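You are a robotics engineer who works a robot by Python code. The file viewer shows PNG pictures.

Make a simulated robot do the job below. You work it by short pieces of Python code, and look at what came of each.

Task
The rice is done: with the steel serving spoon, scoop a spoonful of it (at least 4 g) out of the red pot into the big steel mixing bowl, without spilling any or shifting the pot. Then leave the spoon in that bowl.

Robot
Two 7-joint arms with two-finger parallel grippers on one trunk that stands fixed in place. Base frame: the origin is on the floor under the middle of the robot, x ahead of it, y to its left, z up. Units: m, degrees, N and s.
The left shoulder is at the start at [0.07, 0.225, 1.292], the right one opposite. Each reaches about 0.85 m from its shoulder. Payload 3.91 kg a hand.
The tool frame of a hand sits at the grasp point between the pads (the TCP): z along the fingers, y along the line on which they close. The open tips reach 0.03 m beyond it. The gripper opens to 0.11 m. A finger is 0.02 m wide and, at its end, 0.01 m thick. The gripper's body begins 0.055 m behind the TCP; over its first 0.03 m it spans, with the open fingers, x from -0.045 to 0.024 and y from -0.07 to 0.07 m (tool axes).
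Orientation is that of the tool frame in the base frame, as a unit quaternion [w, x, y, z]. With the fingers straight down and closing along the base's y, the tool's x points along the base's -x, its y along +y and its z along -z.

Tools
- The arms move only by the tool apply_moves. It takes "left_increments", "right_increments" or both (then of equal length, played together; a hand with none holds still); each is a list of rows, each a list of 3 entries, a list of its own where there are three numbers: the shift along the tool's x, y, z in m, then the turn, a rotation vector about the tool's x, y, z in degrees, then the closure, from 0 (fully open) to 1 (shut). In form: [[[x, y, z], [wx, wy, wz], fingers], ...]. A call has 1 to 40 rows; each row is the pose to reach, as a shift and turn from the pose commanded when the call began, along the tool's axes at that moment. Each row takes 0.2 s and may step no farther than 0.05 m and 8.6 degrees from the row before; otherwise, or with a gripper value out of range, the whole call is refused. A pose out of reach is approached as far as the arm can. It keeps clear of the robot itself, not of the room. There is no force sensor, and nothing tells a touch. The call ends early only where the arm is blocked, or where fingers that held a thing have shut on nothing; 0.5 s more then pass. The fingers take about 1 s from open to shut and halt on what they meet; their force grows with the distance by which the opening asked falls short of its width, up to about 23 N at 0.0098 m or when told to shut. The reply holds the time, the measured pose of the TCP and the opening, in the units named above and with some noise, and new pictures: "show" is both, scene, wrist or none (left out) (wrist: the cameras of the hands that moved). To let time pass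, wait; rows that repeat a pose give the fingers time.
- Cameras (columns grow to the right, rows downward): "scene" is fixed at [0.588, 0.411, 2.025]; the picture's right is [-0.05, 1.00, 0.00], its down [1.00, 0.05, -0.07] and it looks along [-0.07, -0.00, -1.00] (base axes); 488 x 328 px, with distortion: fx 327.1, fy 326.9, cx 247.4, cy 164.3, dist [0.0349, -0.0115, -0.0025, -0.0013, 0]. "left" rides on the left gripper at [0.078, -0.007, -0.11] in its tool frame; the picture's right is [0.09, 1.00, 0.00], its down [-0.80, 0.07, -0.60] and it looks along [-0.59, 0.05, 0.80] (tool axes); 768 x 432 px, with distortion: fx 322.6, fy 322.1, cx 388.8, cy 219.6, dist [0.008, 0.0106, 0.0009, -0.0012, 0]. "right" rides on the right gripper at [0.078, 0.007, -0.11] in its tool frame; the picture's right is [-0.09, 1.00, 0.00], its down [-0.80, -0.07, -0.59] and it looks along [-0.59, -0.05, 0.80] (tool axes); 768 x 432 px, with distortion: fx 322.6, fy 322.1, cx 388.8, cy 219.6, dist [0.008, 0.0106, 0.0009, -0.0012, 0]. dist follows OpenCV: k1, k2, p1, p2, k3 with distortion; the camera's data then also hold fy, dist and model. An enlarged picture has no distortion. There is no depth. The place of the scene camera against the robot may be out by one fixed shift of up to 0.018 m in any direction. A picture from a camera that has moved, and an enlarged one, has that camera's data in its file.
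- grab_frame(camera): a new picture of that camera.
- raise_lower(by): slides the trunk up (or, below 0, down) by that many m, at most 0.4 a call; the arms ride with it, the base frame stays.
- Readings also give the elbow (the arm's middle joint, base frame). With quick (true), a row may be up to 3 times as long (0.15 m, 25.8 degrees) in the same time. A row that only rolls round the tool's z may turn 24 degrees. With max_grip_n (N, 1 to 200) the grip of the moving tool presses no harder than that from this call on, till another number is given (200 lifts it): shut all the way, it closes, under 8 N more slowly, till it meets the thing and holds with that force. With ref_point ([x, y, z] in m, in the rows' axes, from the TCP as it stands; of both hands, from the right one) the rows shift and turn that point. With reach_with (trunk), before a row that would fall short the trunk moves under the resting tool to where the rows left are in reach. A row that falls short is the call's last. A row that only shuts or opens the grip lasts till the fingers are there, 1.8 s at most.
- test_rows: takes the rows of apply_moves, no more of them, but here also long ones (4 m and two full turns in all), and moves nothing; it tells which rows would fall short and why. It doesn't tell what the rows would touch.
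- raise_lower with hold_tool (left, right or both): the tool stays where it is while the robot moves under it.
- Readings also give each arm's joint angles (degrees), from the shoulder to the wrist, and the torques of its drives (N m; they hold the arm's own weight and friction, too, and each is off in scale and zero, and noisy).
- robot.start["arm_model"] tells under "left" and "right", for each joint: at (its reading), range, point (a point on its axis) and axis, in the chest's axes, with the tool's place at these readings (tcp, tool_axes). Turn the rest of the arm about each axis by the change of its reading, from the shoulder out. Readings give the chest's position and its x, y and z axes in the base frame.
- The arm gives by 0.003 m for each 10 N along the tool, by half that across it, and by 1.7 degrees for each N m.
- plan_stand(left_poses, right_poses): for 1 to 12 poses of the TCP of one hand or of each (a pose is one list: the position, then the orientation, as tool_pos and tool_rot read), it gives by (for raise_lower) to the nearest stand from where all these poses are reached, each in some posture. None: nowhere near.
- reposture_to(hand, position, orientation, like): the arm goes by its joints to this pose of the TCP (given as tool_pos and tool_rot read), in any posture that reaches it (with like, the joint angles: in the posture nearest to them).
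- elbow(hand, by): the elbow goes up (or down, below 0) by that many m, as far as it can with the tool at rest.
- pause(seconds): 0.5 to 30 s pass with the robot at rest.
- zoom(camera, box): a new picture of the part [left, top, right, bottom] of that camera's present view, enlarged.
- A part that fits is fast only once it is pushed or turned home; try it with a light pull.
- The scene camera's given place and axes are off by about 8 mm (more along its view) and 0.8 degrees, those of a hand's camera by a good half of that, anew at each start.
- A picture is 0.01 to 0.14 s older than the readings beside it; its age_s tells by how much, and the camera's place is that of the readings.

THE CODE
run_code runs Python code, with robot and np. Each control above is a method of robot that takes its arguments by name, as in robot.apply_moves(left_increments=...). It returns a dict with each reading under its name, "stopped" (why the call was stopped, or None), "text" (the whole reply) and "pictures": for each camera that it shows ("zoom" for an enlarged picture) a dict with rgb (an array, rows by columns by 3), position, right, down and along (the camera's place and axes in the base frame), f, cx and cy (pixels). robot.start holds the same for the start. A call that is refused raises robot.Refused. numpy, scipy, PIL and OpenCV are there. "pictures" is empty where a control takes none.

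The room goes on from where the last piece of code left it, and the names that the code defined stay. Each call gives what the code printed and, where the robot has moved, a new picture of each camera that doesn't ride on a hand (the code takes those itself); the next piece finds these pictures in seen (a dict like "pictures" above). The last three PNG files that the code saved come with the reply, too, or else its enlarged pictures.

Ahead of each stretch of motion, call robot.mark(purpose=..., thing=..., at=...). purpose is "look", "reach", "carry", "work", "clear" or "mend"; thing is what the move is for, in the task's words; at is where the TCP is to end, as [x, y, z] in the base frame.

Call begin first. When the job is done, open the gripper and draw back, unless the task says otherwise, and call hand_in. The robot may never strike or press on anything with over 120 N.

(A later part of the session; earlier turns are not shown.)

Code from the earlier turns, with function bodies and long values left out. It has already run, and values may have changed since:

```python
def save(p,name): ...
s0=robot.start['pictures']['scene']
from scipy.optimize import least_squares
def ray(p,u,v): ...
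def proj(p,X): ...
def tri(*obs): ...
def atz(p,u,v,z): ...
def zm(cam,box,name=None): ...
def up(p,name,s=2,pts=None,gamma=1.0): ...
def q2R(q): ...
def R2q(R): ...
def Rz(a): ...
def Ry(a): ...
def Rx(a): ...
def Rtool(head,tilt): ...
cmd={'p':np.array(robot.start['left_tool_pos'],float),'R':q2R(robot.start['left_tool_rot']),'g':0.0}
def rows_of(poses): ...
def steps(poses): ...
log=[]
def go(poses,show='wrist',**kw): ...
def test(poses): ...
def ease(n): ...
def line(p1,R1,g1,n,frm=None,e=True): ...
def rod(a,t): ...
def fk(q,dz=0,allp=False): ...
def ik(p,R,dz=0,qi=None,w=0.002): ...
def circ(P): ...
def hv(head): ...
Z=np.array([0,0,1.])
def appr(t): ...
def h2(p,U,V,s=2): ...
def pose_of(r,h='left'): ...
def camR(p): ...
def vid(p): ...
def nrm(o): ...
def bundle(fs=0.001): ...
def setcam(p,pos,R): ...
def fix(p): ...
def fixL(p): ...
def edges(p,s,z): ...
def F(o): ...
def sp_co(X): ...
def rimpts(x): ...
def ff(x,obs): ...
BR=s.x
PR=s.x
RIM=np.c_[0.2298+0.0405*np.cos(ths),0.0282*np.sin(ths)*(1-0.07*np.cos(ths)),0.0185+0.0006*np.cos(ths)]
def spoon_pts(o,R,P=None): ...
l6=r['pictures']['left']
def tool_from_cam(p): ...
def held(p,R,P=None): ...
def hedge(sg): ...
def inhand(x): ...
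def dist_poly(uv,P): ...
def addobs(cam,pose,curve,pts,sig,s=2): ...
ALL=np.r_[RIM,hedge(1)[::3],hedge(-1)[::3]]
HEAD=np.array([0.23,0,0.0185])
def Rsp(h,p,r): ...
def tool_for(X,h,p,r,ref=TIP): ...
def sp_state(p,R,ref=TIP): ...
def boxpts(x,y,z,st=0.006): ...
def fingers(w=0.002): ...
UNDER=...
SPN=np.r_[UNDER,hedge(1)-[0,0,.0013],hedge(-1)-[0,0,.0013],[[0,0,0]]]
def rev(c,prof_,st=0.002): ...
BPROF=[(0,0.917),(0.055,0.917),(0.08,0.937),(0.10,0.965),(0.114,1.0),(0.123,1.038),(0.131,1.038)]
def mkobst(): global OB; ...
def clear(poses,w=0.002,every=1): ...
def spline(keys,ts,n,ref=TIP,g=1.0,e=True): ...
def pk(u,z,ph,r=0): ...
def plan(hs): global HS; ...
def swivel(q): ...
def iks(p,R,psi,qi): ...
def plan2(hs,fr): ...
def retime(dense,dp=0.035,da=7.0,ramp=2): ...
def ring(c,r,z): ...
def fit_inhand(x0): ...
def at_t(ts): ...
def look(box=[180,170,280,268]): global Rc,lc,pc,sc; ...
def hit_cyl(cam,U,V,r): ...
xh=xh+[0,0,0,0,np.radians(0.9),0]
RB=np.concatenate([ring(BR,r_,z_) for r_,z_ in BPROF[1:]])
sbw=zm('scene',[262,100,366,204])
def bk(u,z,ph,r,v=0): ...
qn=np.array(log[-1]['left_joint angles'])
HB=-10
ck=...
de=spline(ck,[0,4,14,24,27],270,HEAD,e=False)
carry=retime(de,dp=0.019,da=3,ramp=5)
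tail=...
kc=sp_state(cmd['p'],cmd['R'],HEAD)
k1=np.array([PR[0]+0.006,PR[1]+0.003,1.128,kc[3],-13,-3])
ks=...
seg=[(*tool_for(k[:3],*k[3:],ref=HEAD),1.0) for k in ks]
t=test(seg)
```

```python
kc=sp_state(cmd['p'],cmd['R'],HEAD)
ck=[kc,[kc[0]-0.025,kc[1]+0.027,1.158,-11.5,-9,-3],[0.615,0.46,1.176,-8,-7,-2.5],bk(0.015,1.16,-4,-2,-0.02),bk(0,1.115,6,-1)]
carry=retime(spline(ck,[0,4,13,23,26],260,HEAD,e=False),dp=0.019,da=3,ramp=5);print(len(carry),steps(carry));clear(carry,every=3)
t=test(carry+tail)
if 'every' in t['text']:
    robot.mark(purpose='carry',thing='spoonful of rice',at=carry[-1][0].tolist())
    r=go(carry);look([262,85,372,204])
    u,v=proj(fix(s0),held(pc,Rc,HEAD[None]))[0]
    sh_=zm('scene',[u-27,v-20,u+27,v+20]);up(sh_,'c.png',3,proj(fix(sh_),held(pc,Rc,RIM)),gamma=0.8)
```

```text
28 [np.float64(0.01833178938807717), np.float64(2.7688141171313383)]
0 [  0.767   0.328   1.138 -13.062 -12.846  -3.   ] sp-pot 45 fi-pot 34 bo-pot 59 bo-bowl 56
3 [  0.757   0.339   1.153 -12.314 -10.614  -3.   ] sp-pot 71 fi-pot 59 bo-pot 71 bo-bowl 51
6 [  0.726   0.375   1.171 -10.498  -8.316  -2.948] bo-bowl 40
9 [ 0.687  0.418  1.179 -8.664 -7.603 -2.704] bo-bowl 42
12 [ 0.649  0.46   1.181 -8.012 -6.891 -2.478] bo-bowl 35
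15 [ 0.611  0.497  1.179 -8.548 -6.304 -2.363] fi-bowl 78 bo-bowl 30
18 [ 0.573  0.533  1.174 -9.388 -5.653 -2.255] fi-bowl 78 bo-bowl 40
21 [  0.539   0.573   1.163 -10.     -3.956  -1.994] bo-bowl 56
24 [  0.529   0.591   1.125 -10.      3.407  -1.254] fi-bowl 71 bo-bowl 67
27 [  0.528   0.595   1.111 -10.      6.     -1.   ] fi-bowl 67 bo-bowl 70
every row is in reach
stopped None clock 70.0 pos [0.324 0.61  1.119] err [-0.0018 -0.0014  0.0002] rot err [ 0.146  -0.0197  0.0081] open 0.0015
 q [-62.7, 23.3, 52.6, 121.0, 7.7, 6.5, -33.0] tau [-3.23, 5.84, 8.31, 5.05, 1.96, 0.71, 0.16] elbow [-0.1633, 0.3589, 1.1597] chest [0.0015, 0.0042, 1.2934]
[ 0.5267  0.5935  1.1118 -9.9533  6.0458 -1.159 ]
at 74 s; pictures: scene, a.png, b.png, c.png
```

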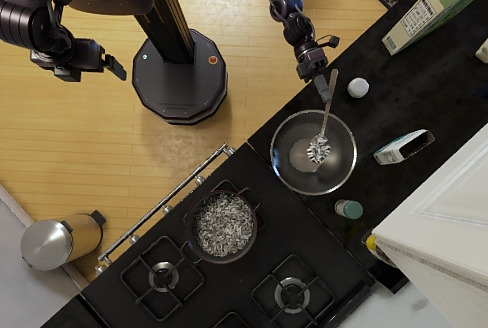

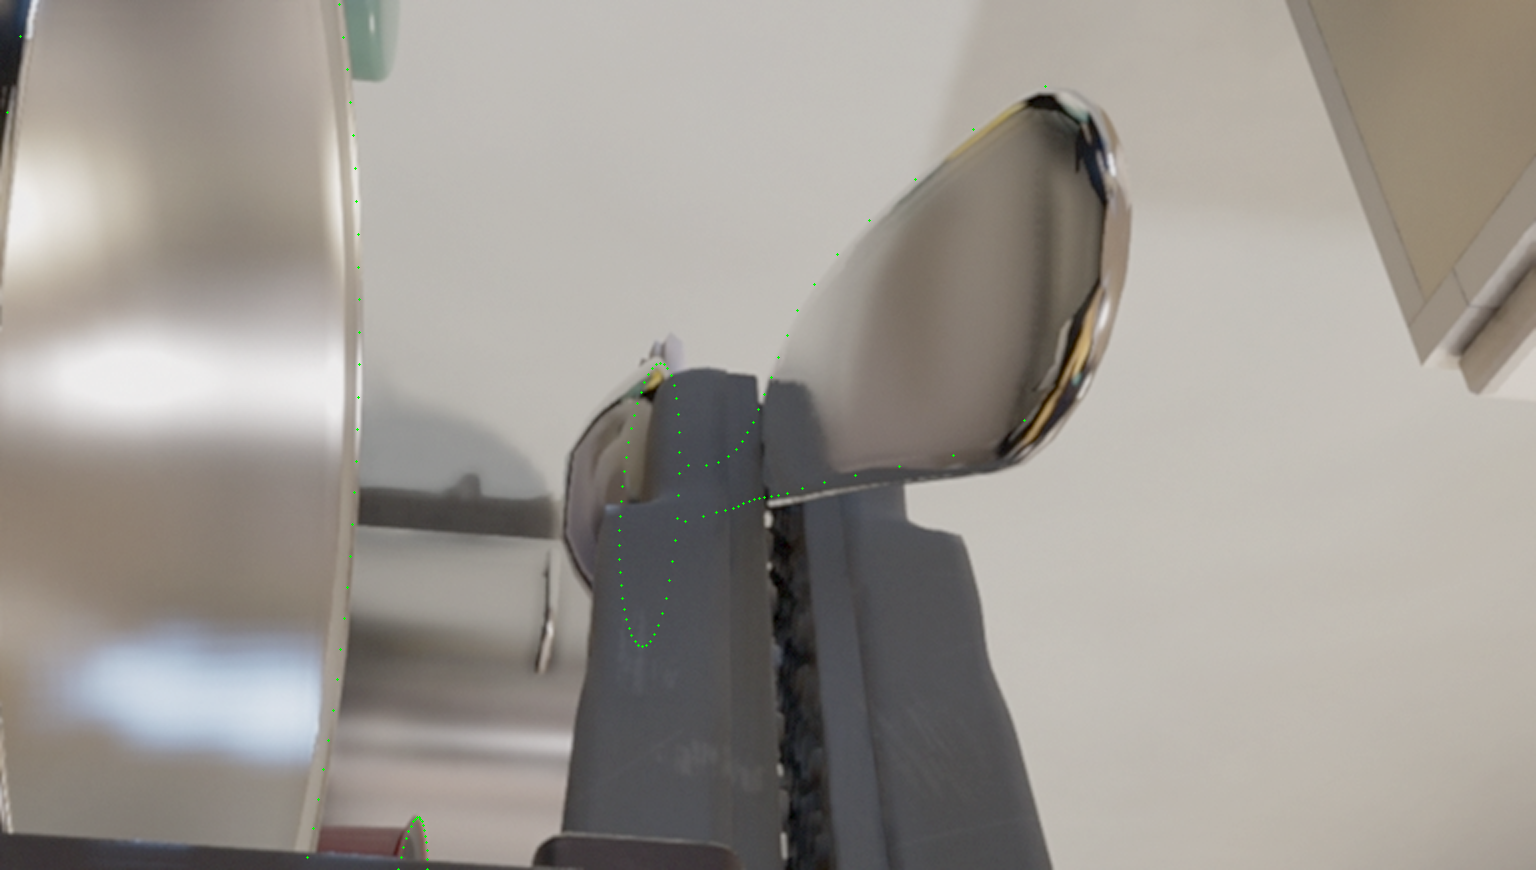

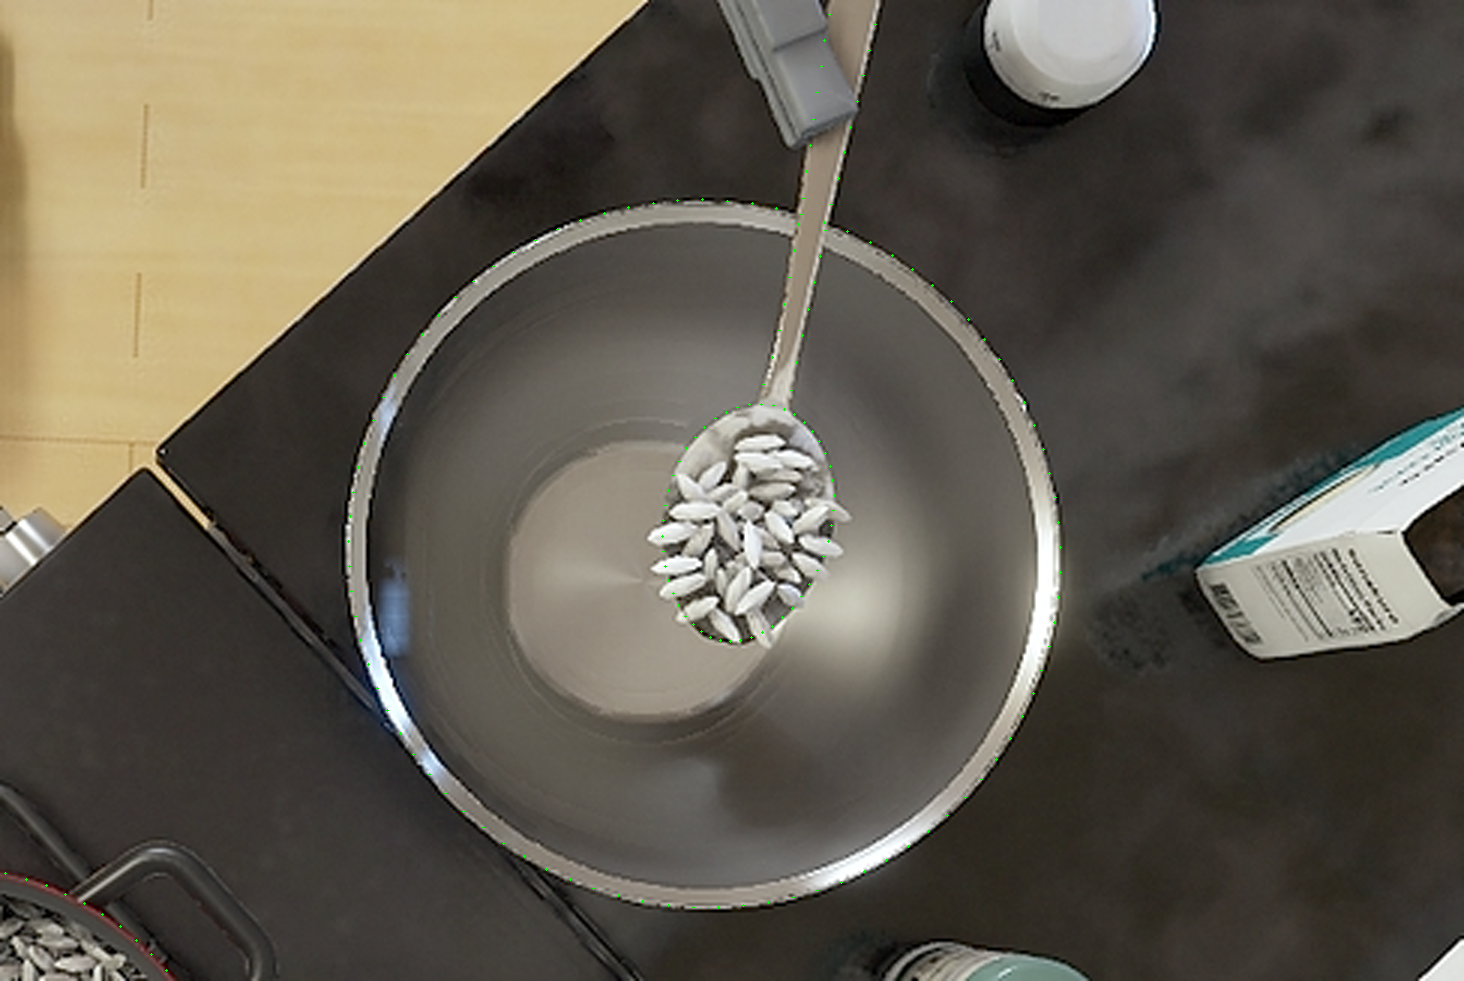

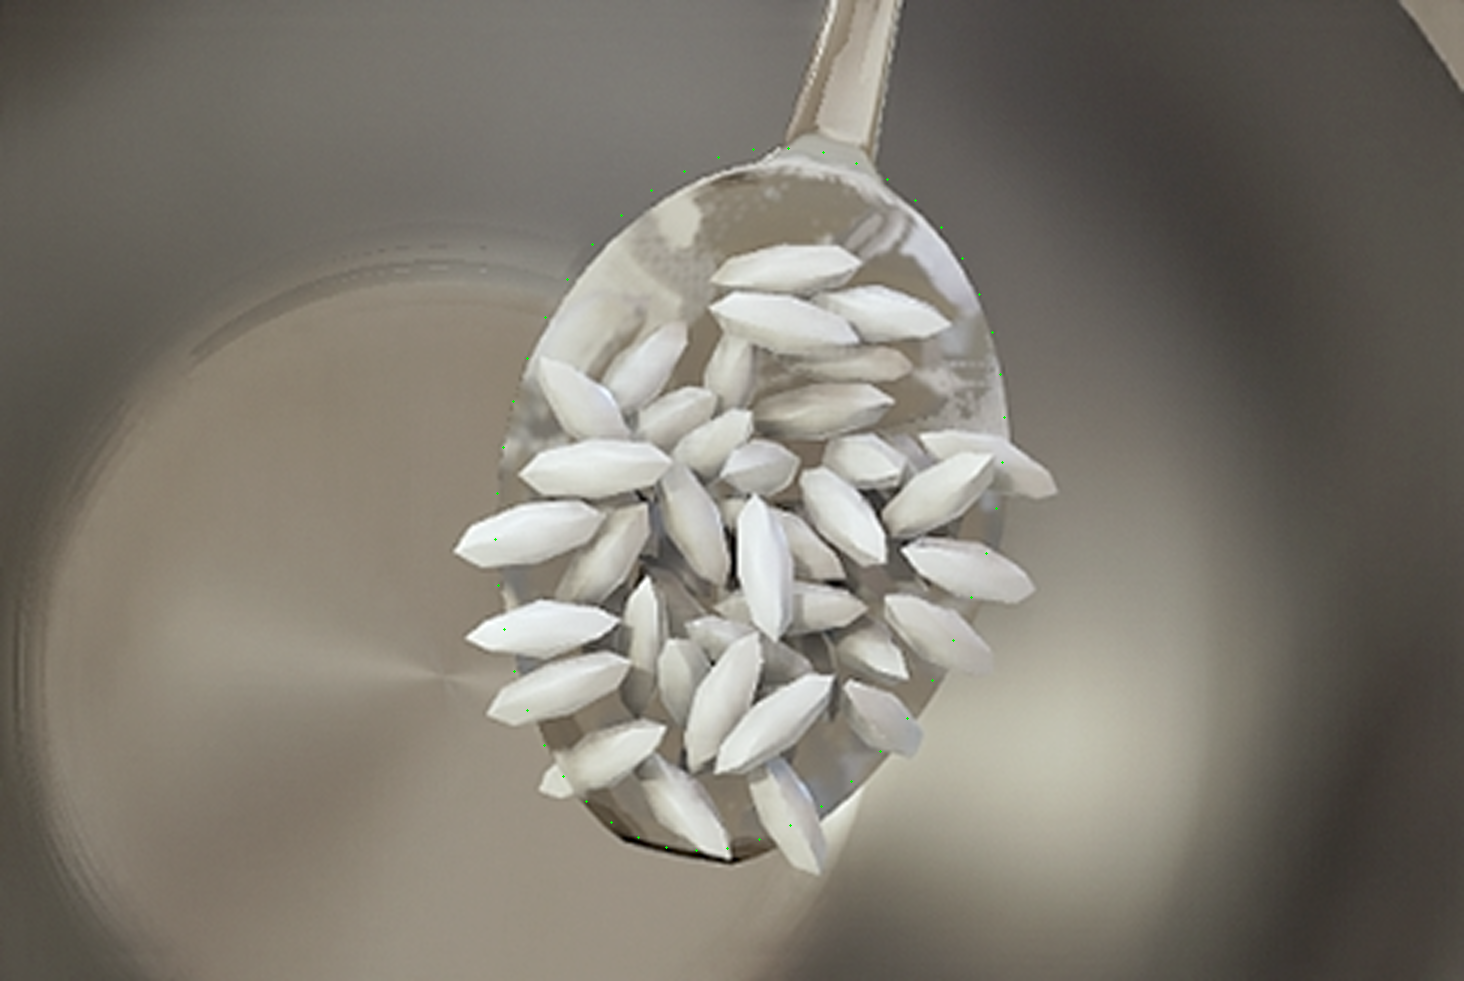

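```python
kc=sp_state(cmd['p'],cmd['R'],HEAD)
pkx=[kc,bk(0.014,1.035,22,-1),bk(0.02,0.985,34,-12),bk(0.022,0.971,37,-42),bk(0.023,0.967,37,-86)]
pour=retime(spline(pkx,[0,5,9,13,18],180,HEAD,e=False),dp=0.014,da=6.5,ramp=2);print(len(pour),steps(pour));clear(pour,every=2)
pour=spline(pkx,[0,6,11,16,22],24,HEAD,e=False);print(steps(pour))
t=test(pour)
```

```text
20 [np.float64(0.013236844512780647), np.float64(6.147493949411151)]
0 [  0.529   0.594   1.104 -10.      7.176  -1.   ] sp-bowl 77 fi-bowl 63 bo-bowl 70
2 [  0.536   0.593   1.053 -10.     15.831  -1.   ] sp-bowl 53 fi-bowl 40 bo-bowl 68
4 [  0.54    0.592   0.997 -10.     26.834  -2.821] sp-bowl 31 fi-bowl 18 bo-bowl 55
6 [  0.541   0.592   0.962 -10.     34.122 -12.427] sp-bowl 22 fi-bowl 10 bo-bowl 45
8 [  0.541   0.592   0.953 -10.     36.057 -24.558] sp-bowl 19 fi-bowl 10 bo-bowl 45
10 [  0.541   0.592   0.948 -10.     36.903 -36.821] sp-bowl 18 fi-bowl 12 bo-bowl 47
12 [  0.542   0.592   0.946 -10.     37.    -49.115] sp-bowl 18 fi-bowl 16 bo-bowl 51
14 [  0.542   0.592   0.944 -10.     37.    -61.41 ] sp-bowl 18 fi-bowl 20 bo-bowl 58
16 [  0.542   0.592   0.943 -10.     37.    -73.705] sp-bowl 18 fi-bowl 23 bo-bowl 67
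18 [  0.543   0.592   0.943 -10.     37.    -84.463] sp-bowl 17 fi-bowl 26 bo-bowl 75
19 [  0.543   0.592   0.943 -10.     37.    -86.   ] sp-bowl 17 fi-bowl 27 bo-bowl 76
[np.float64(0.007086892798211641), np.float64(7.290121967455297)]
every row is in reach
at 78 s; pictures: scene
```

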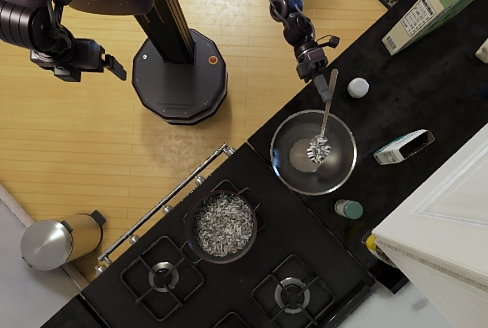

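```python
robot.mark(purpose='work',thing='spoonful of rice into the mixing bowl',at=pour[-1][0].tolist())
r=go(pour);look([262,85,372,204])
lf=robot.grab_frame(camera='left')['pictures']['left'];up(lf,'c.png',2,proj(fixL(lf),np.r_[held(pc,Rc,ALL),ring(BR,0.123,1.038),ring(BR,0.056,0.917)]),gamma=0.7)
```

```text
stopped None clock 84.1 pos [0.3906 0.6017 1.0778] err [-0.0012 -0.002  -0.0001] rot err [ 0.1022  0.023  -0.3809] open 0.0015
 q [-53.5, 74.3, 70.0, 96.5, -84.6, -12.1, 72.4] tau [6.02, 10.11, 9.41, 1.07, 0.98, -0.15, 0.09] elbow [0.0237, 0.5182, 1.2482] chest [0.0034, 0.0045, 1.2917]
[  0.5411   0.5912   0.9436  -9.835   37.0711 -86.1039]
at 88 s; pictures: scene, a.png, b.png, c.png
```

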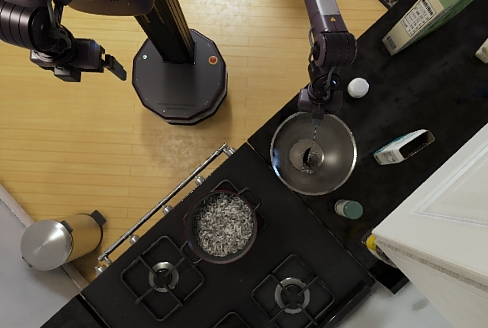

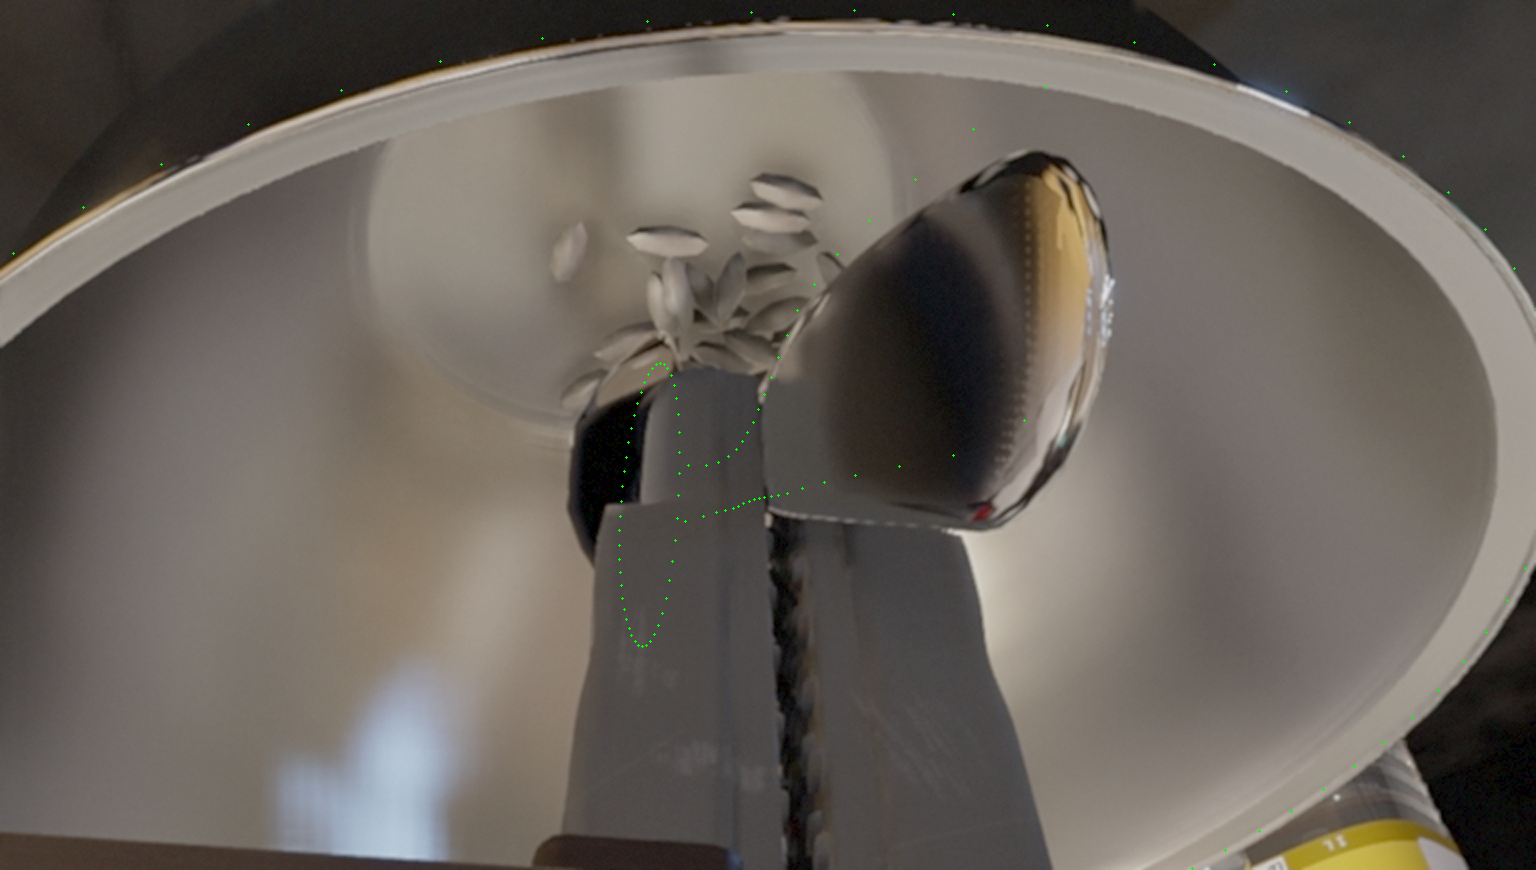

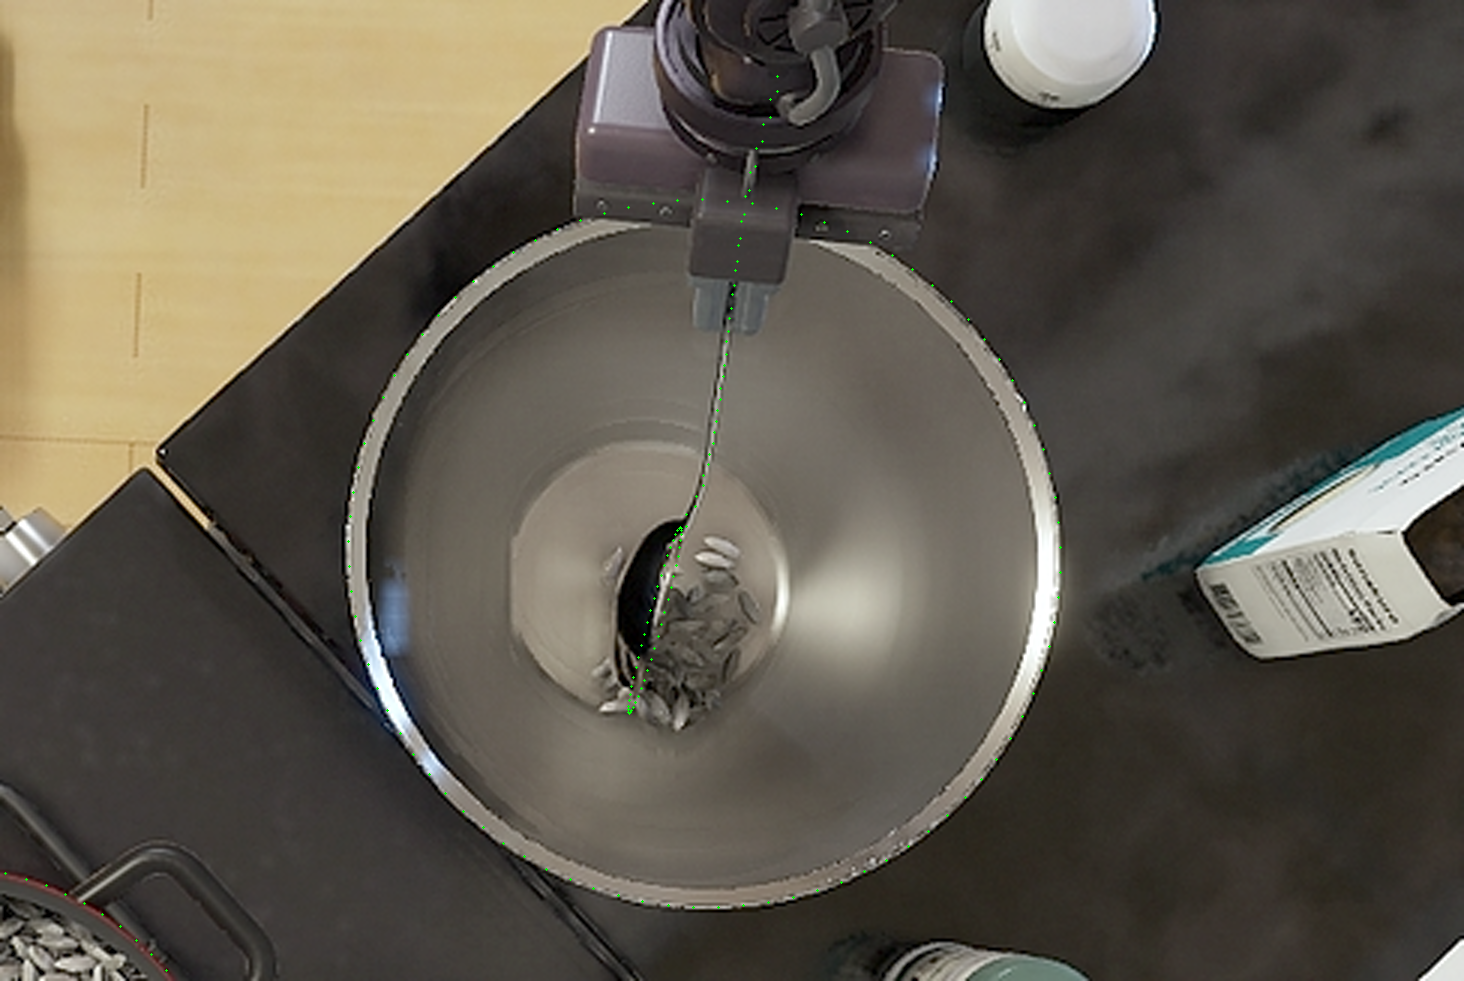

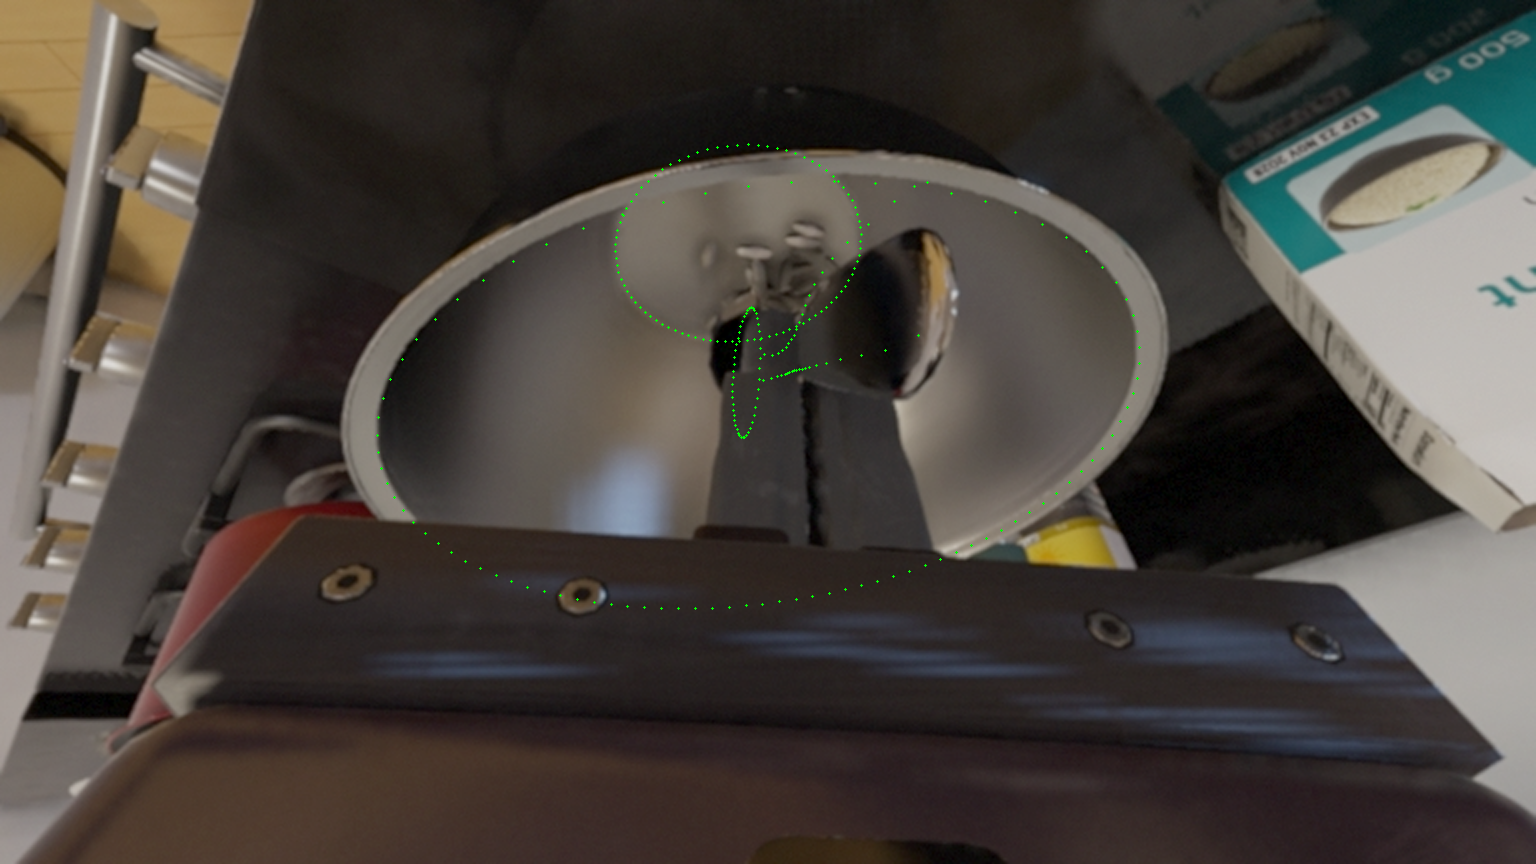

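```python
look([280,115,345,185])
xh0=xh.copy()
for da in (2,3,4,5,6):
    So,SR=inhand(xh0+[0,0,0,0,np.radians(da),0]);print(da,(proj(fixL(lc),held(pc,Rc,hedge(1)[:1]))+.5)*2-.5,held(pc,Rc,UNDER)[:,2].min())
xh=xh0+[0,0,0,0,np.radians(3.5),0];So,SR=inhand(xh)
def setpose(u,v,roll,hd_,ch=0.003,cr=0.002):
    def mk(x): k=bk(u,x[0],x[1],roll,v);k[3]=hd_;return k
    def f(x):
        k=mk(x);W=held(*tool_for(k[:3],*k[3:],ref=HEAD),SPN);rr=np.linalg.norm(W[:,:2]-BR[:2],axis=1);gap=W[:,2]-np.interp(rr,*np.array(BPROF).T)
        n=len(UNDER);H=[np.interp(0.123,rr[n+60*i:n+60*i+60][::-1],W[n+60*i:n+60*i+60,2][::-1])-1.038 for i in (0,1)]
        return [gap[:n].min()-ch,min(H)-cr]
    return mk(least_squares(f,[0.95,32],x_scale=[0.001,0.3]).x)
for roll in (-45,-55,-65):
    k=setpose(0.028,-0.018,roll,-14);print(np.round(k,3));P=[(*tool_for(k[:3],*k[3:],ref=HEAD),1)];clear(P);clear(P,w=0.03);print(P[0][1][:,2]);test(P)
```

```text
[  0.5409   0.5912   0.9438  -9.8368  37.038  -86.0989]
2 [[1041.2814  146.4538]] 0.9313561601121567
3 [[1039.4135  176.8105]] 0.9292347407950825
4 [[1037.3959  207.3516]] 0.9271496792044212
5 [[1035.2316  238.0331]] 0.9251016088013438
6 [[1032.924   268.8105]] 0.9230911517738343
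[  0.513   0.579   0.951 -14.     36.371 -45.   ]
0 [  0.544   0.571   0.927 -14.     36.371 -45.   ] sp-bowl 2 fi-bowl 1 bo-bowl 41
0 [  0.544   0.571   0.927 -14.     36.371 -45.   ] sp-bowl 2 fi-bowl 0 bo-bowl 41
[ 0.6318  0.3223 -0.7049]
every row is in reach
[  0.513   0.579   0.951 -14.     36.019 -55.   ]
0 [  0.544   0.571   0.928 -14.     36.019 -55.   ] sp-bowl 2 fi-bowl 3 bo-bowl 44
0 [  0.544   0.571   0.928 -14.     36.019 -55.   ] sp-bowl 2 fi-bowl 0 bo-bowl 44
[ 0.5798  0.2832 -0.764 ]
every row is in reach
[  0.513   0.579   0.951 -14.     35.508 -65.   ]
0 [  0.545   0.571   0.928 -14.     35.508 -65.   ] sp-bowl 2 fi-bowl 6 bo-bowl 48
0 [  0.545   0.571   0.928 -14.     35.508 -65.   ] sp-bowl 2 fi-bowl 1 bo-bowl 48
[ 0.5333  0.2297 -0.8142]
every row is in reach
at 96 s; pictures: scene, a.png, b.png
```

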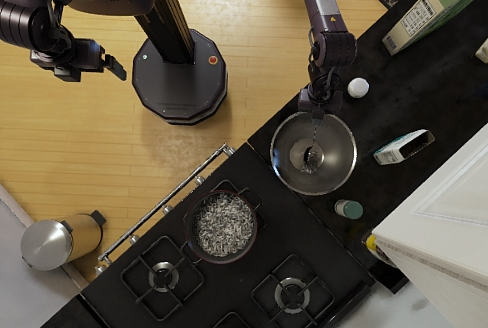

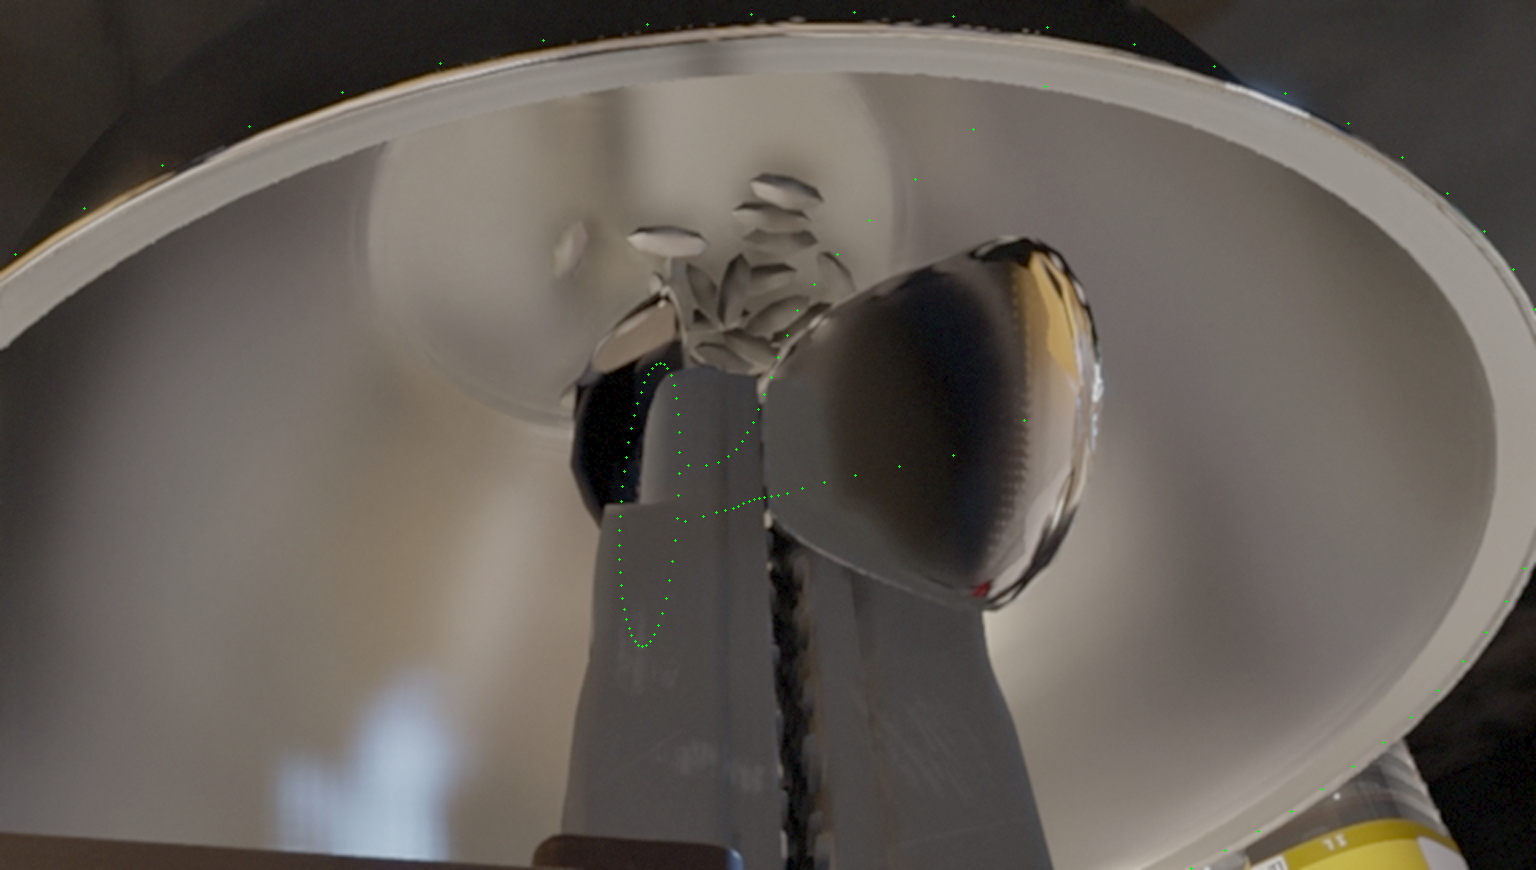

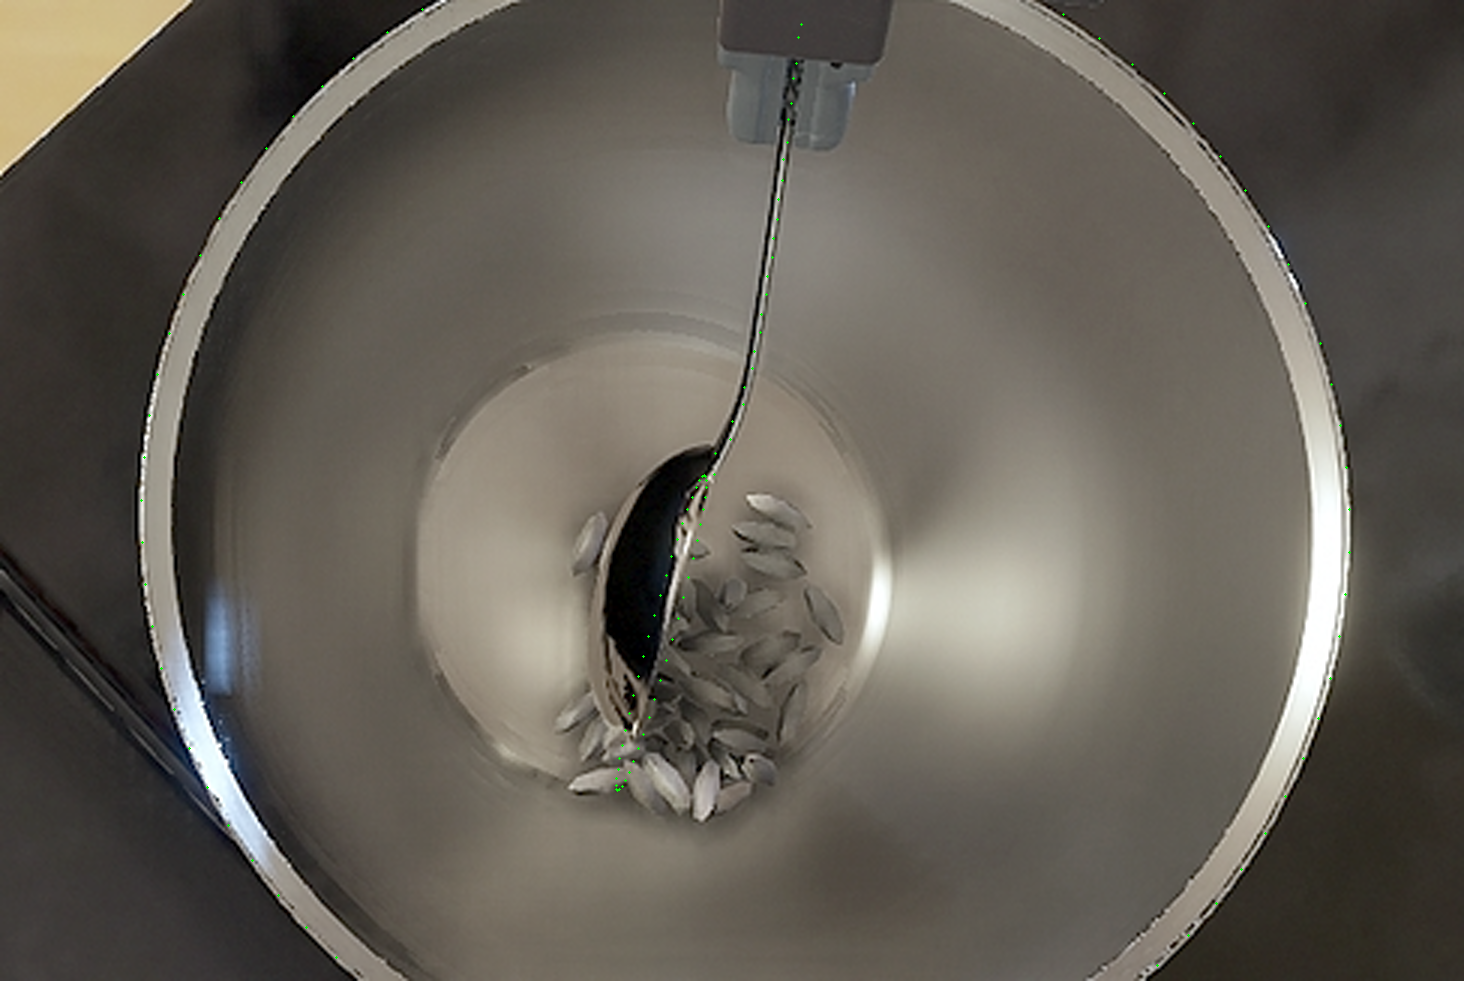

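```python
xh=xh0+[0,0,0,0,np.radians(6.0),0];So,SR=inhand(xh)
kc=sp_state(cmd['p'],cmd['R'],HEAD)
kf=np.array(setpose(0.028,-0.02,-70,-15,ch=0.004,cr=0.002))+[0.001,0.002,0,0,0,0];print(kc,kf)
ks=[kc+(kf-kc)*t+[0,0,h,0,0,0] for t,h in [(0.05,0.004),(0.25,0.009),(0.55,0.01),(0.82,0.007),(0.96,0.003),(1,0)]]
seg=[(*tool_for(k[:3],*k[3:],ref=HEAD),1.0) for k in ks];print(steps(seg));clear(seg);clear(seg[-1:],w=0.022);t=test(seg)
if 'every' in t['text']:
    robot.mark(purpose='carry',thing='steel serving spoon into the mixing bowl',at=seg[-1][0].tolist())
    r=go(seg);look([270,95,362,200])
    lf=robot.grab_frame(camera='left')['pictures']['left'];up(lf,'c.png',2,proj(fixL(lf),np.r_[held(pc,Rc,ALL),ring(BR,0.123,1.038),ring(BR,0.056,0.917)]),gamma=0.7)
```

```text
[  0.502    0.6002   0.9558  -9.4004  42.8997 -86.6049] [  0.5135   0.579    0.9526 -15.      34.7458 -70.    ]
[np.float64(0.010042082622633704), np.float64(6.655320710315068)]
0 [  0.532   0.594   0.933  -9.68   42.492 -85.775] sp-bowl 9 fi-bowl 27 bo-bowl 79
1 [  0.535   0.59    0.938 -10.8    40.861 -82.454] sp-bowl 14 fi-bowl 27 bo-bowl 78
2 [  0.539   0.582   0.939 -12.48   38.415 -77.472] sp-bowl 14 fi-bowl 23 bo-bowl 70
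3 [  0.543   0.575   0.937 -13.992  36.213 -72.989] sp-bowl 11 fi-bowl 15 bo-bowl 61
4 [  0.545   0.572   0.933 -14.776  35.072 -70.664] sp-bowl 5 fi-bowl 9 bo-bowl 54
5 [  0.545   0.571   0.93  -15.     34.746 -70.   ] sp-bowl 2 fi-bowl 7 bo-bowl 50
0 [  0.545   0.571   0.93  -15.     34.746 -70.   ] sp-bowl 2 fi-bowl 2 bo-bowl 50
every row is in reach
stopped None clock 102.1 pos [0.3841 0.5941 1.0554] err [-0.0008 -0.0004  0.0014] rot err [-0.2154  0.0287  0.0369] open 0.0016
 q [-50.7, 57.7, 66.5, 107.8, -69.4, -18.0, 45.7] tau [2.88, 9.57, 8.54, 2.08, 1.29, 0.06, 0.08] elbow [-0.0358, 0.4873, 1.1962] chest [0.003, 0.0032, 1.2933]
[  0.544    0.5722   0.9308 -14.6063  34.8244 -69.9184]
at 106 s; pictures: scene, a.png, b.png, c.png
```

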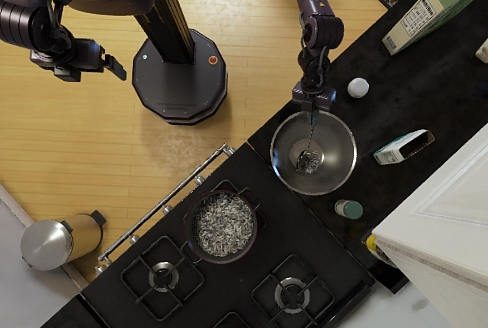

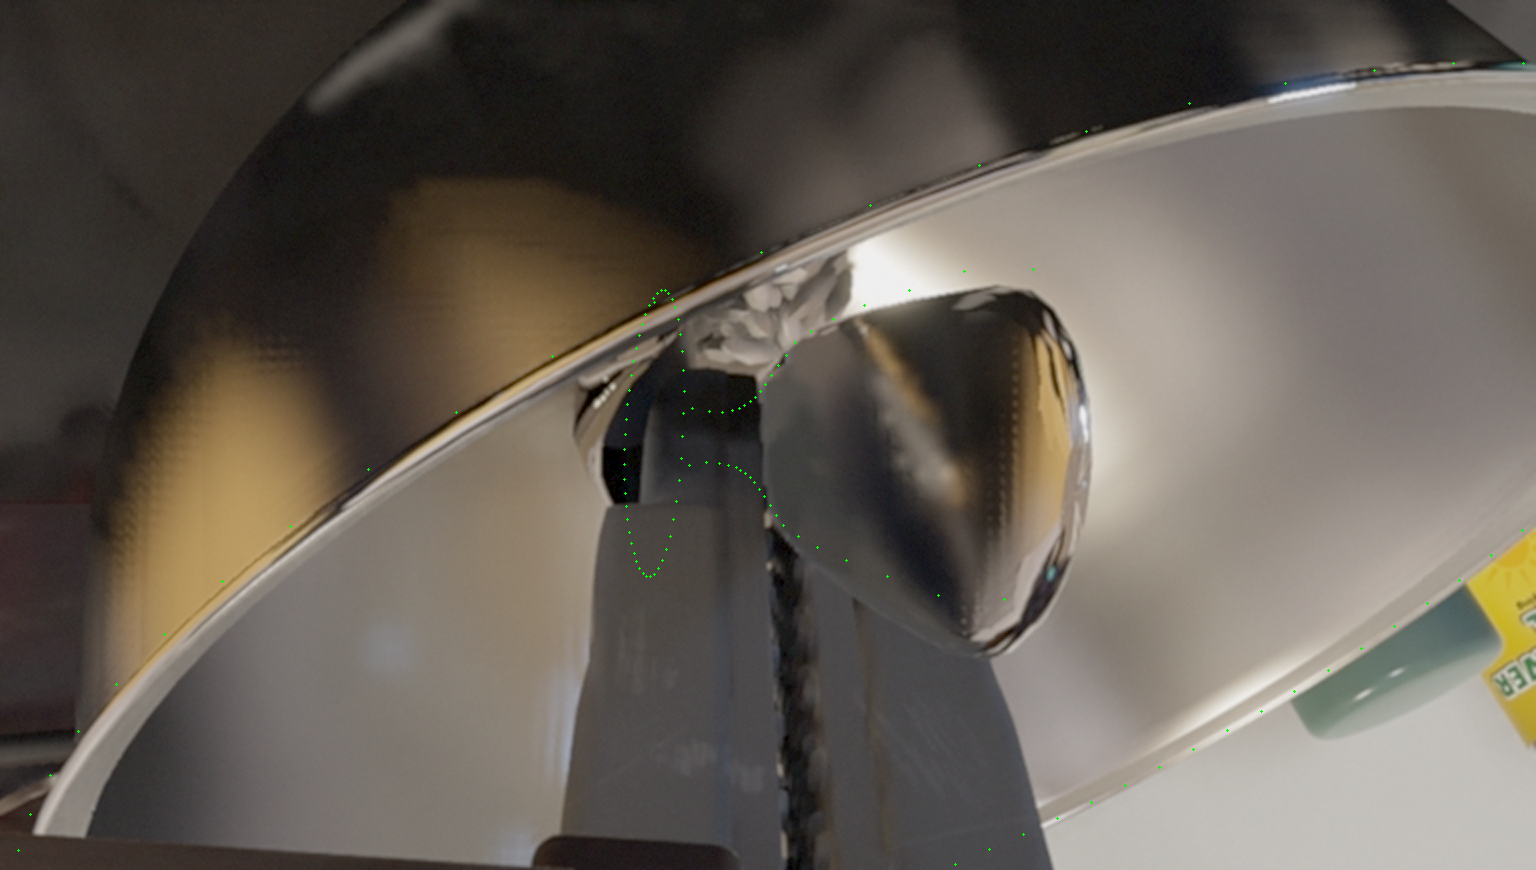

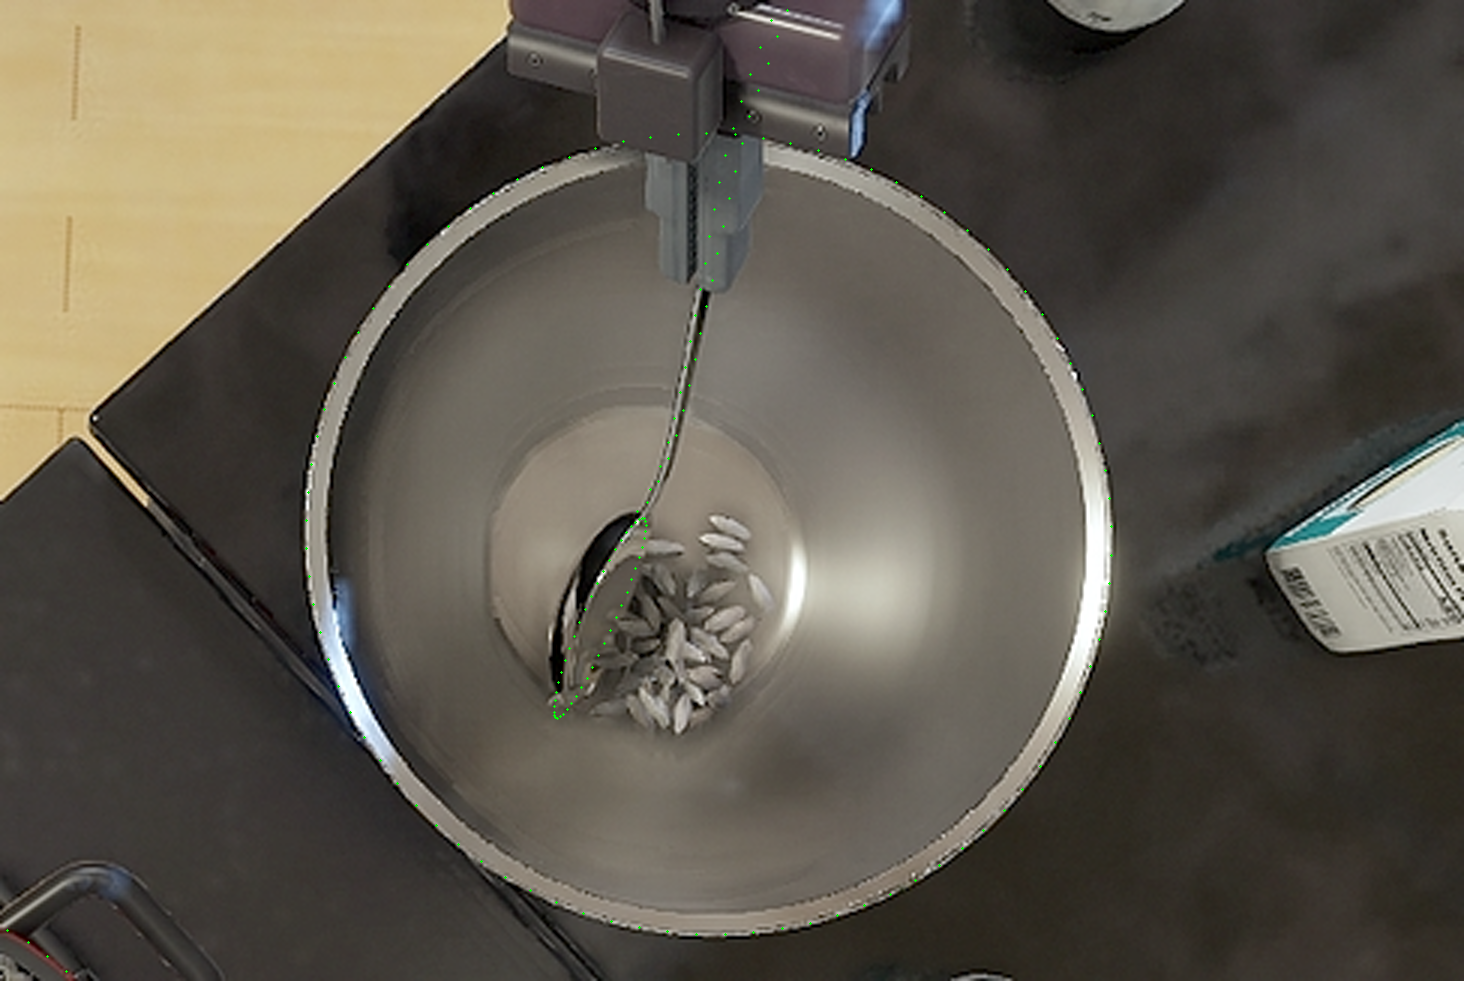

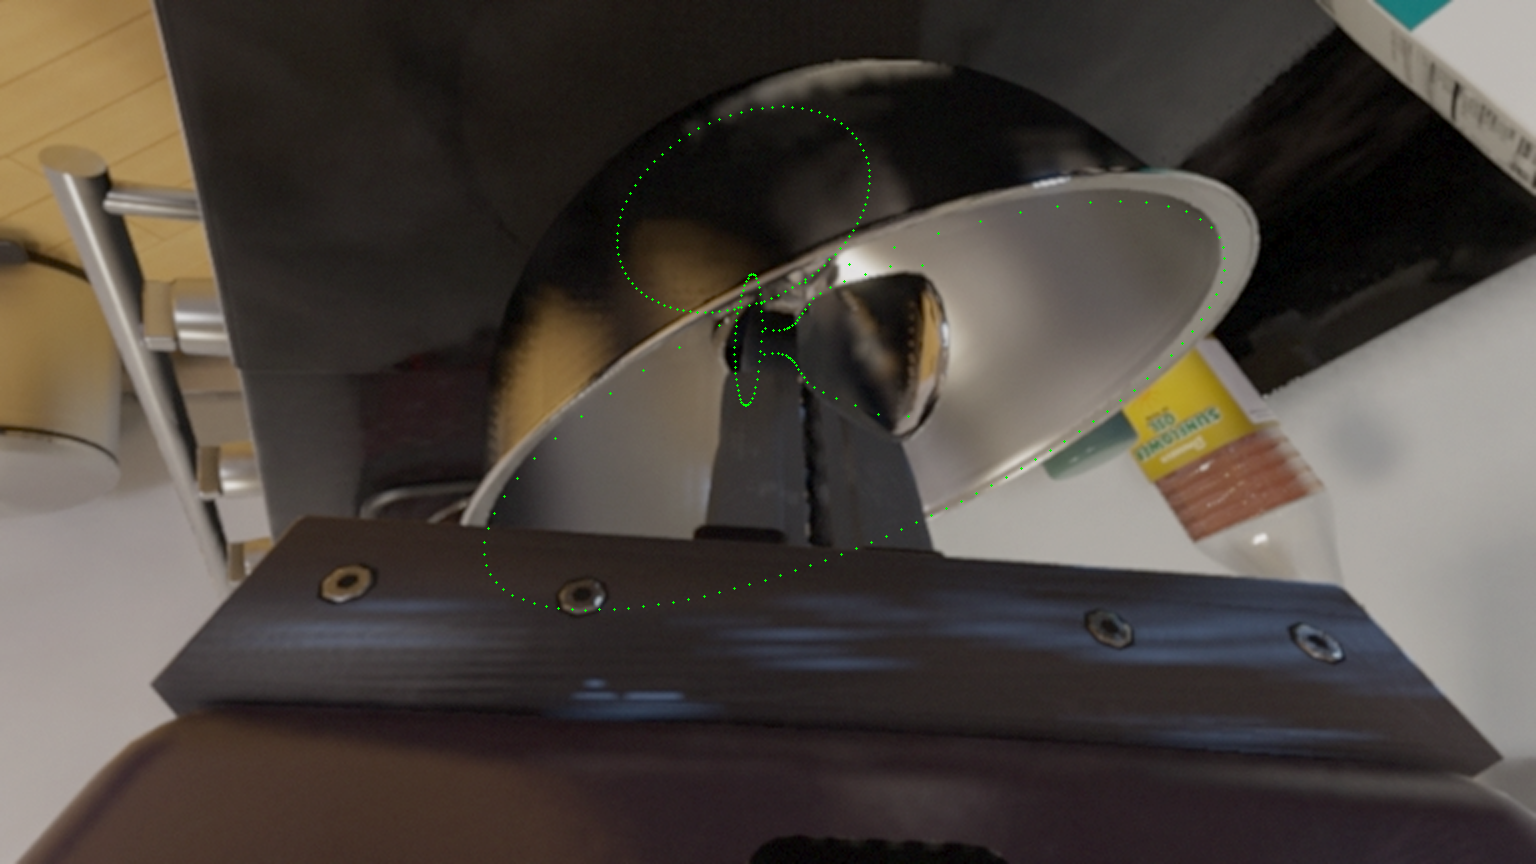

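```python
p,R=cmd['p'].copy(),cmd['R'].copy();p1=p-0.004*Z
back=-R[:,2]*0.5+0.55*Z;back/=np.linalg.norm(back)
seg=[(p-0.003*Z,R,1.0),(p1,R,1.0),(p1,R,0.8)]+[(p1+back*s_,R,g_) for s_,g_ in [(0.003,0.74),(0.012,0.66),(0.03,0.6),(0.06,0.45),(0.09,0.3),(0.115,0.15),(0.125,0.0)]]
print(steps(seg));t=test(seg)
if 'every' in t['text']:
    robot.mark(purpose='clear',thing='steel serving spoon',at=seg[-1][0].tolist())
    r=go(seg)
    lf=robot.grab_frame(camera='left')['pictures']['left'];up(lf,'a.png',2,gamma=0.7)
    RGS=np.r_[ring(PR,PR[3],PR[2]),ring(BR,BR[3],BR[2])]
    sc=zm('scene',[262,85,372,204]);up(sc,'b.png',3,proj(fix(sc),RGS),gamma=0.7)
    sd=zm('scene',[150,120,340,290]);up(sd,'c.png',3,proj(fix(sd),RGS),gamma=0.7)
```

```text
[np.float64(0.030000000000000072), 0]
left hand would fall short: row 10 (row 10: joint 1, 5 at its end (1 is at the shoulder); short by 0.006 m and 0.0 degrees; another posture of the arm reaches the last pose; with reach_with the robot looks for a place from which the rows are in reach)
at 110 s; pictures: scene
```

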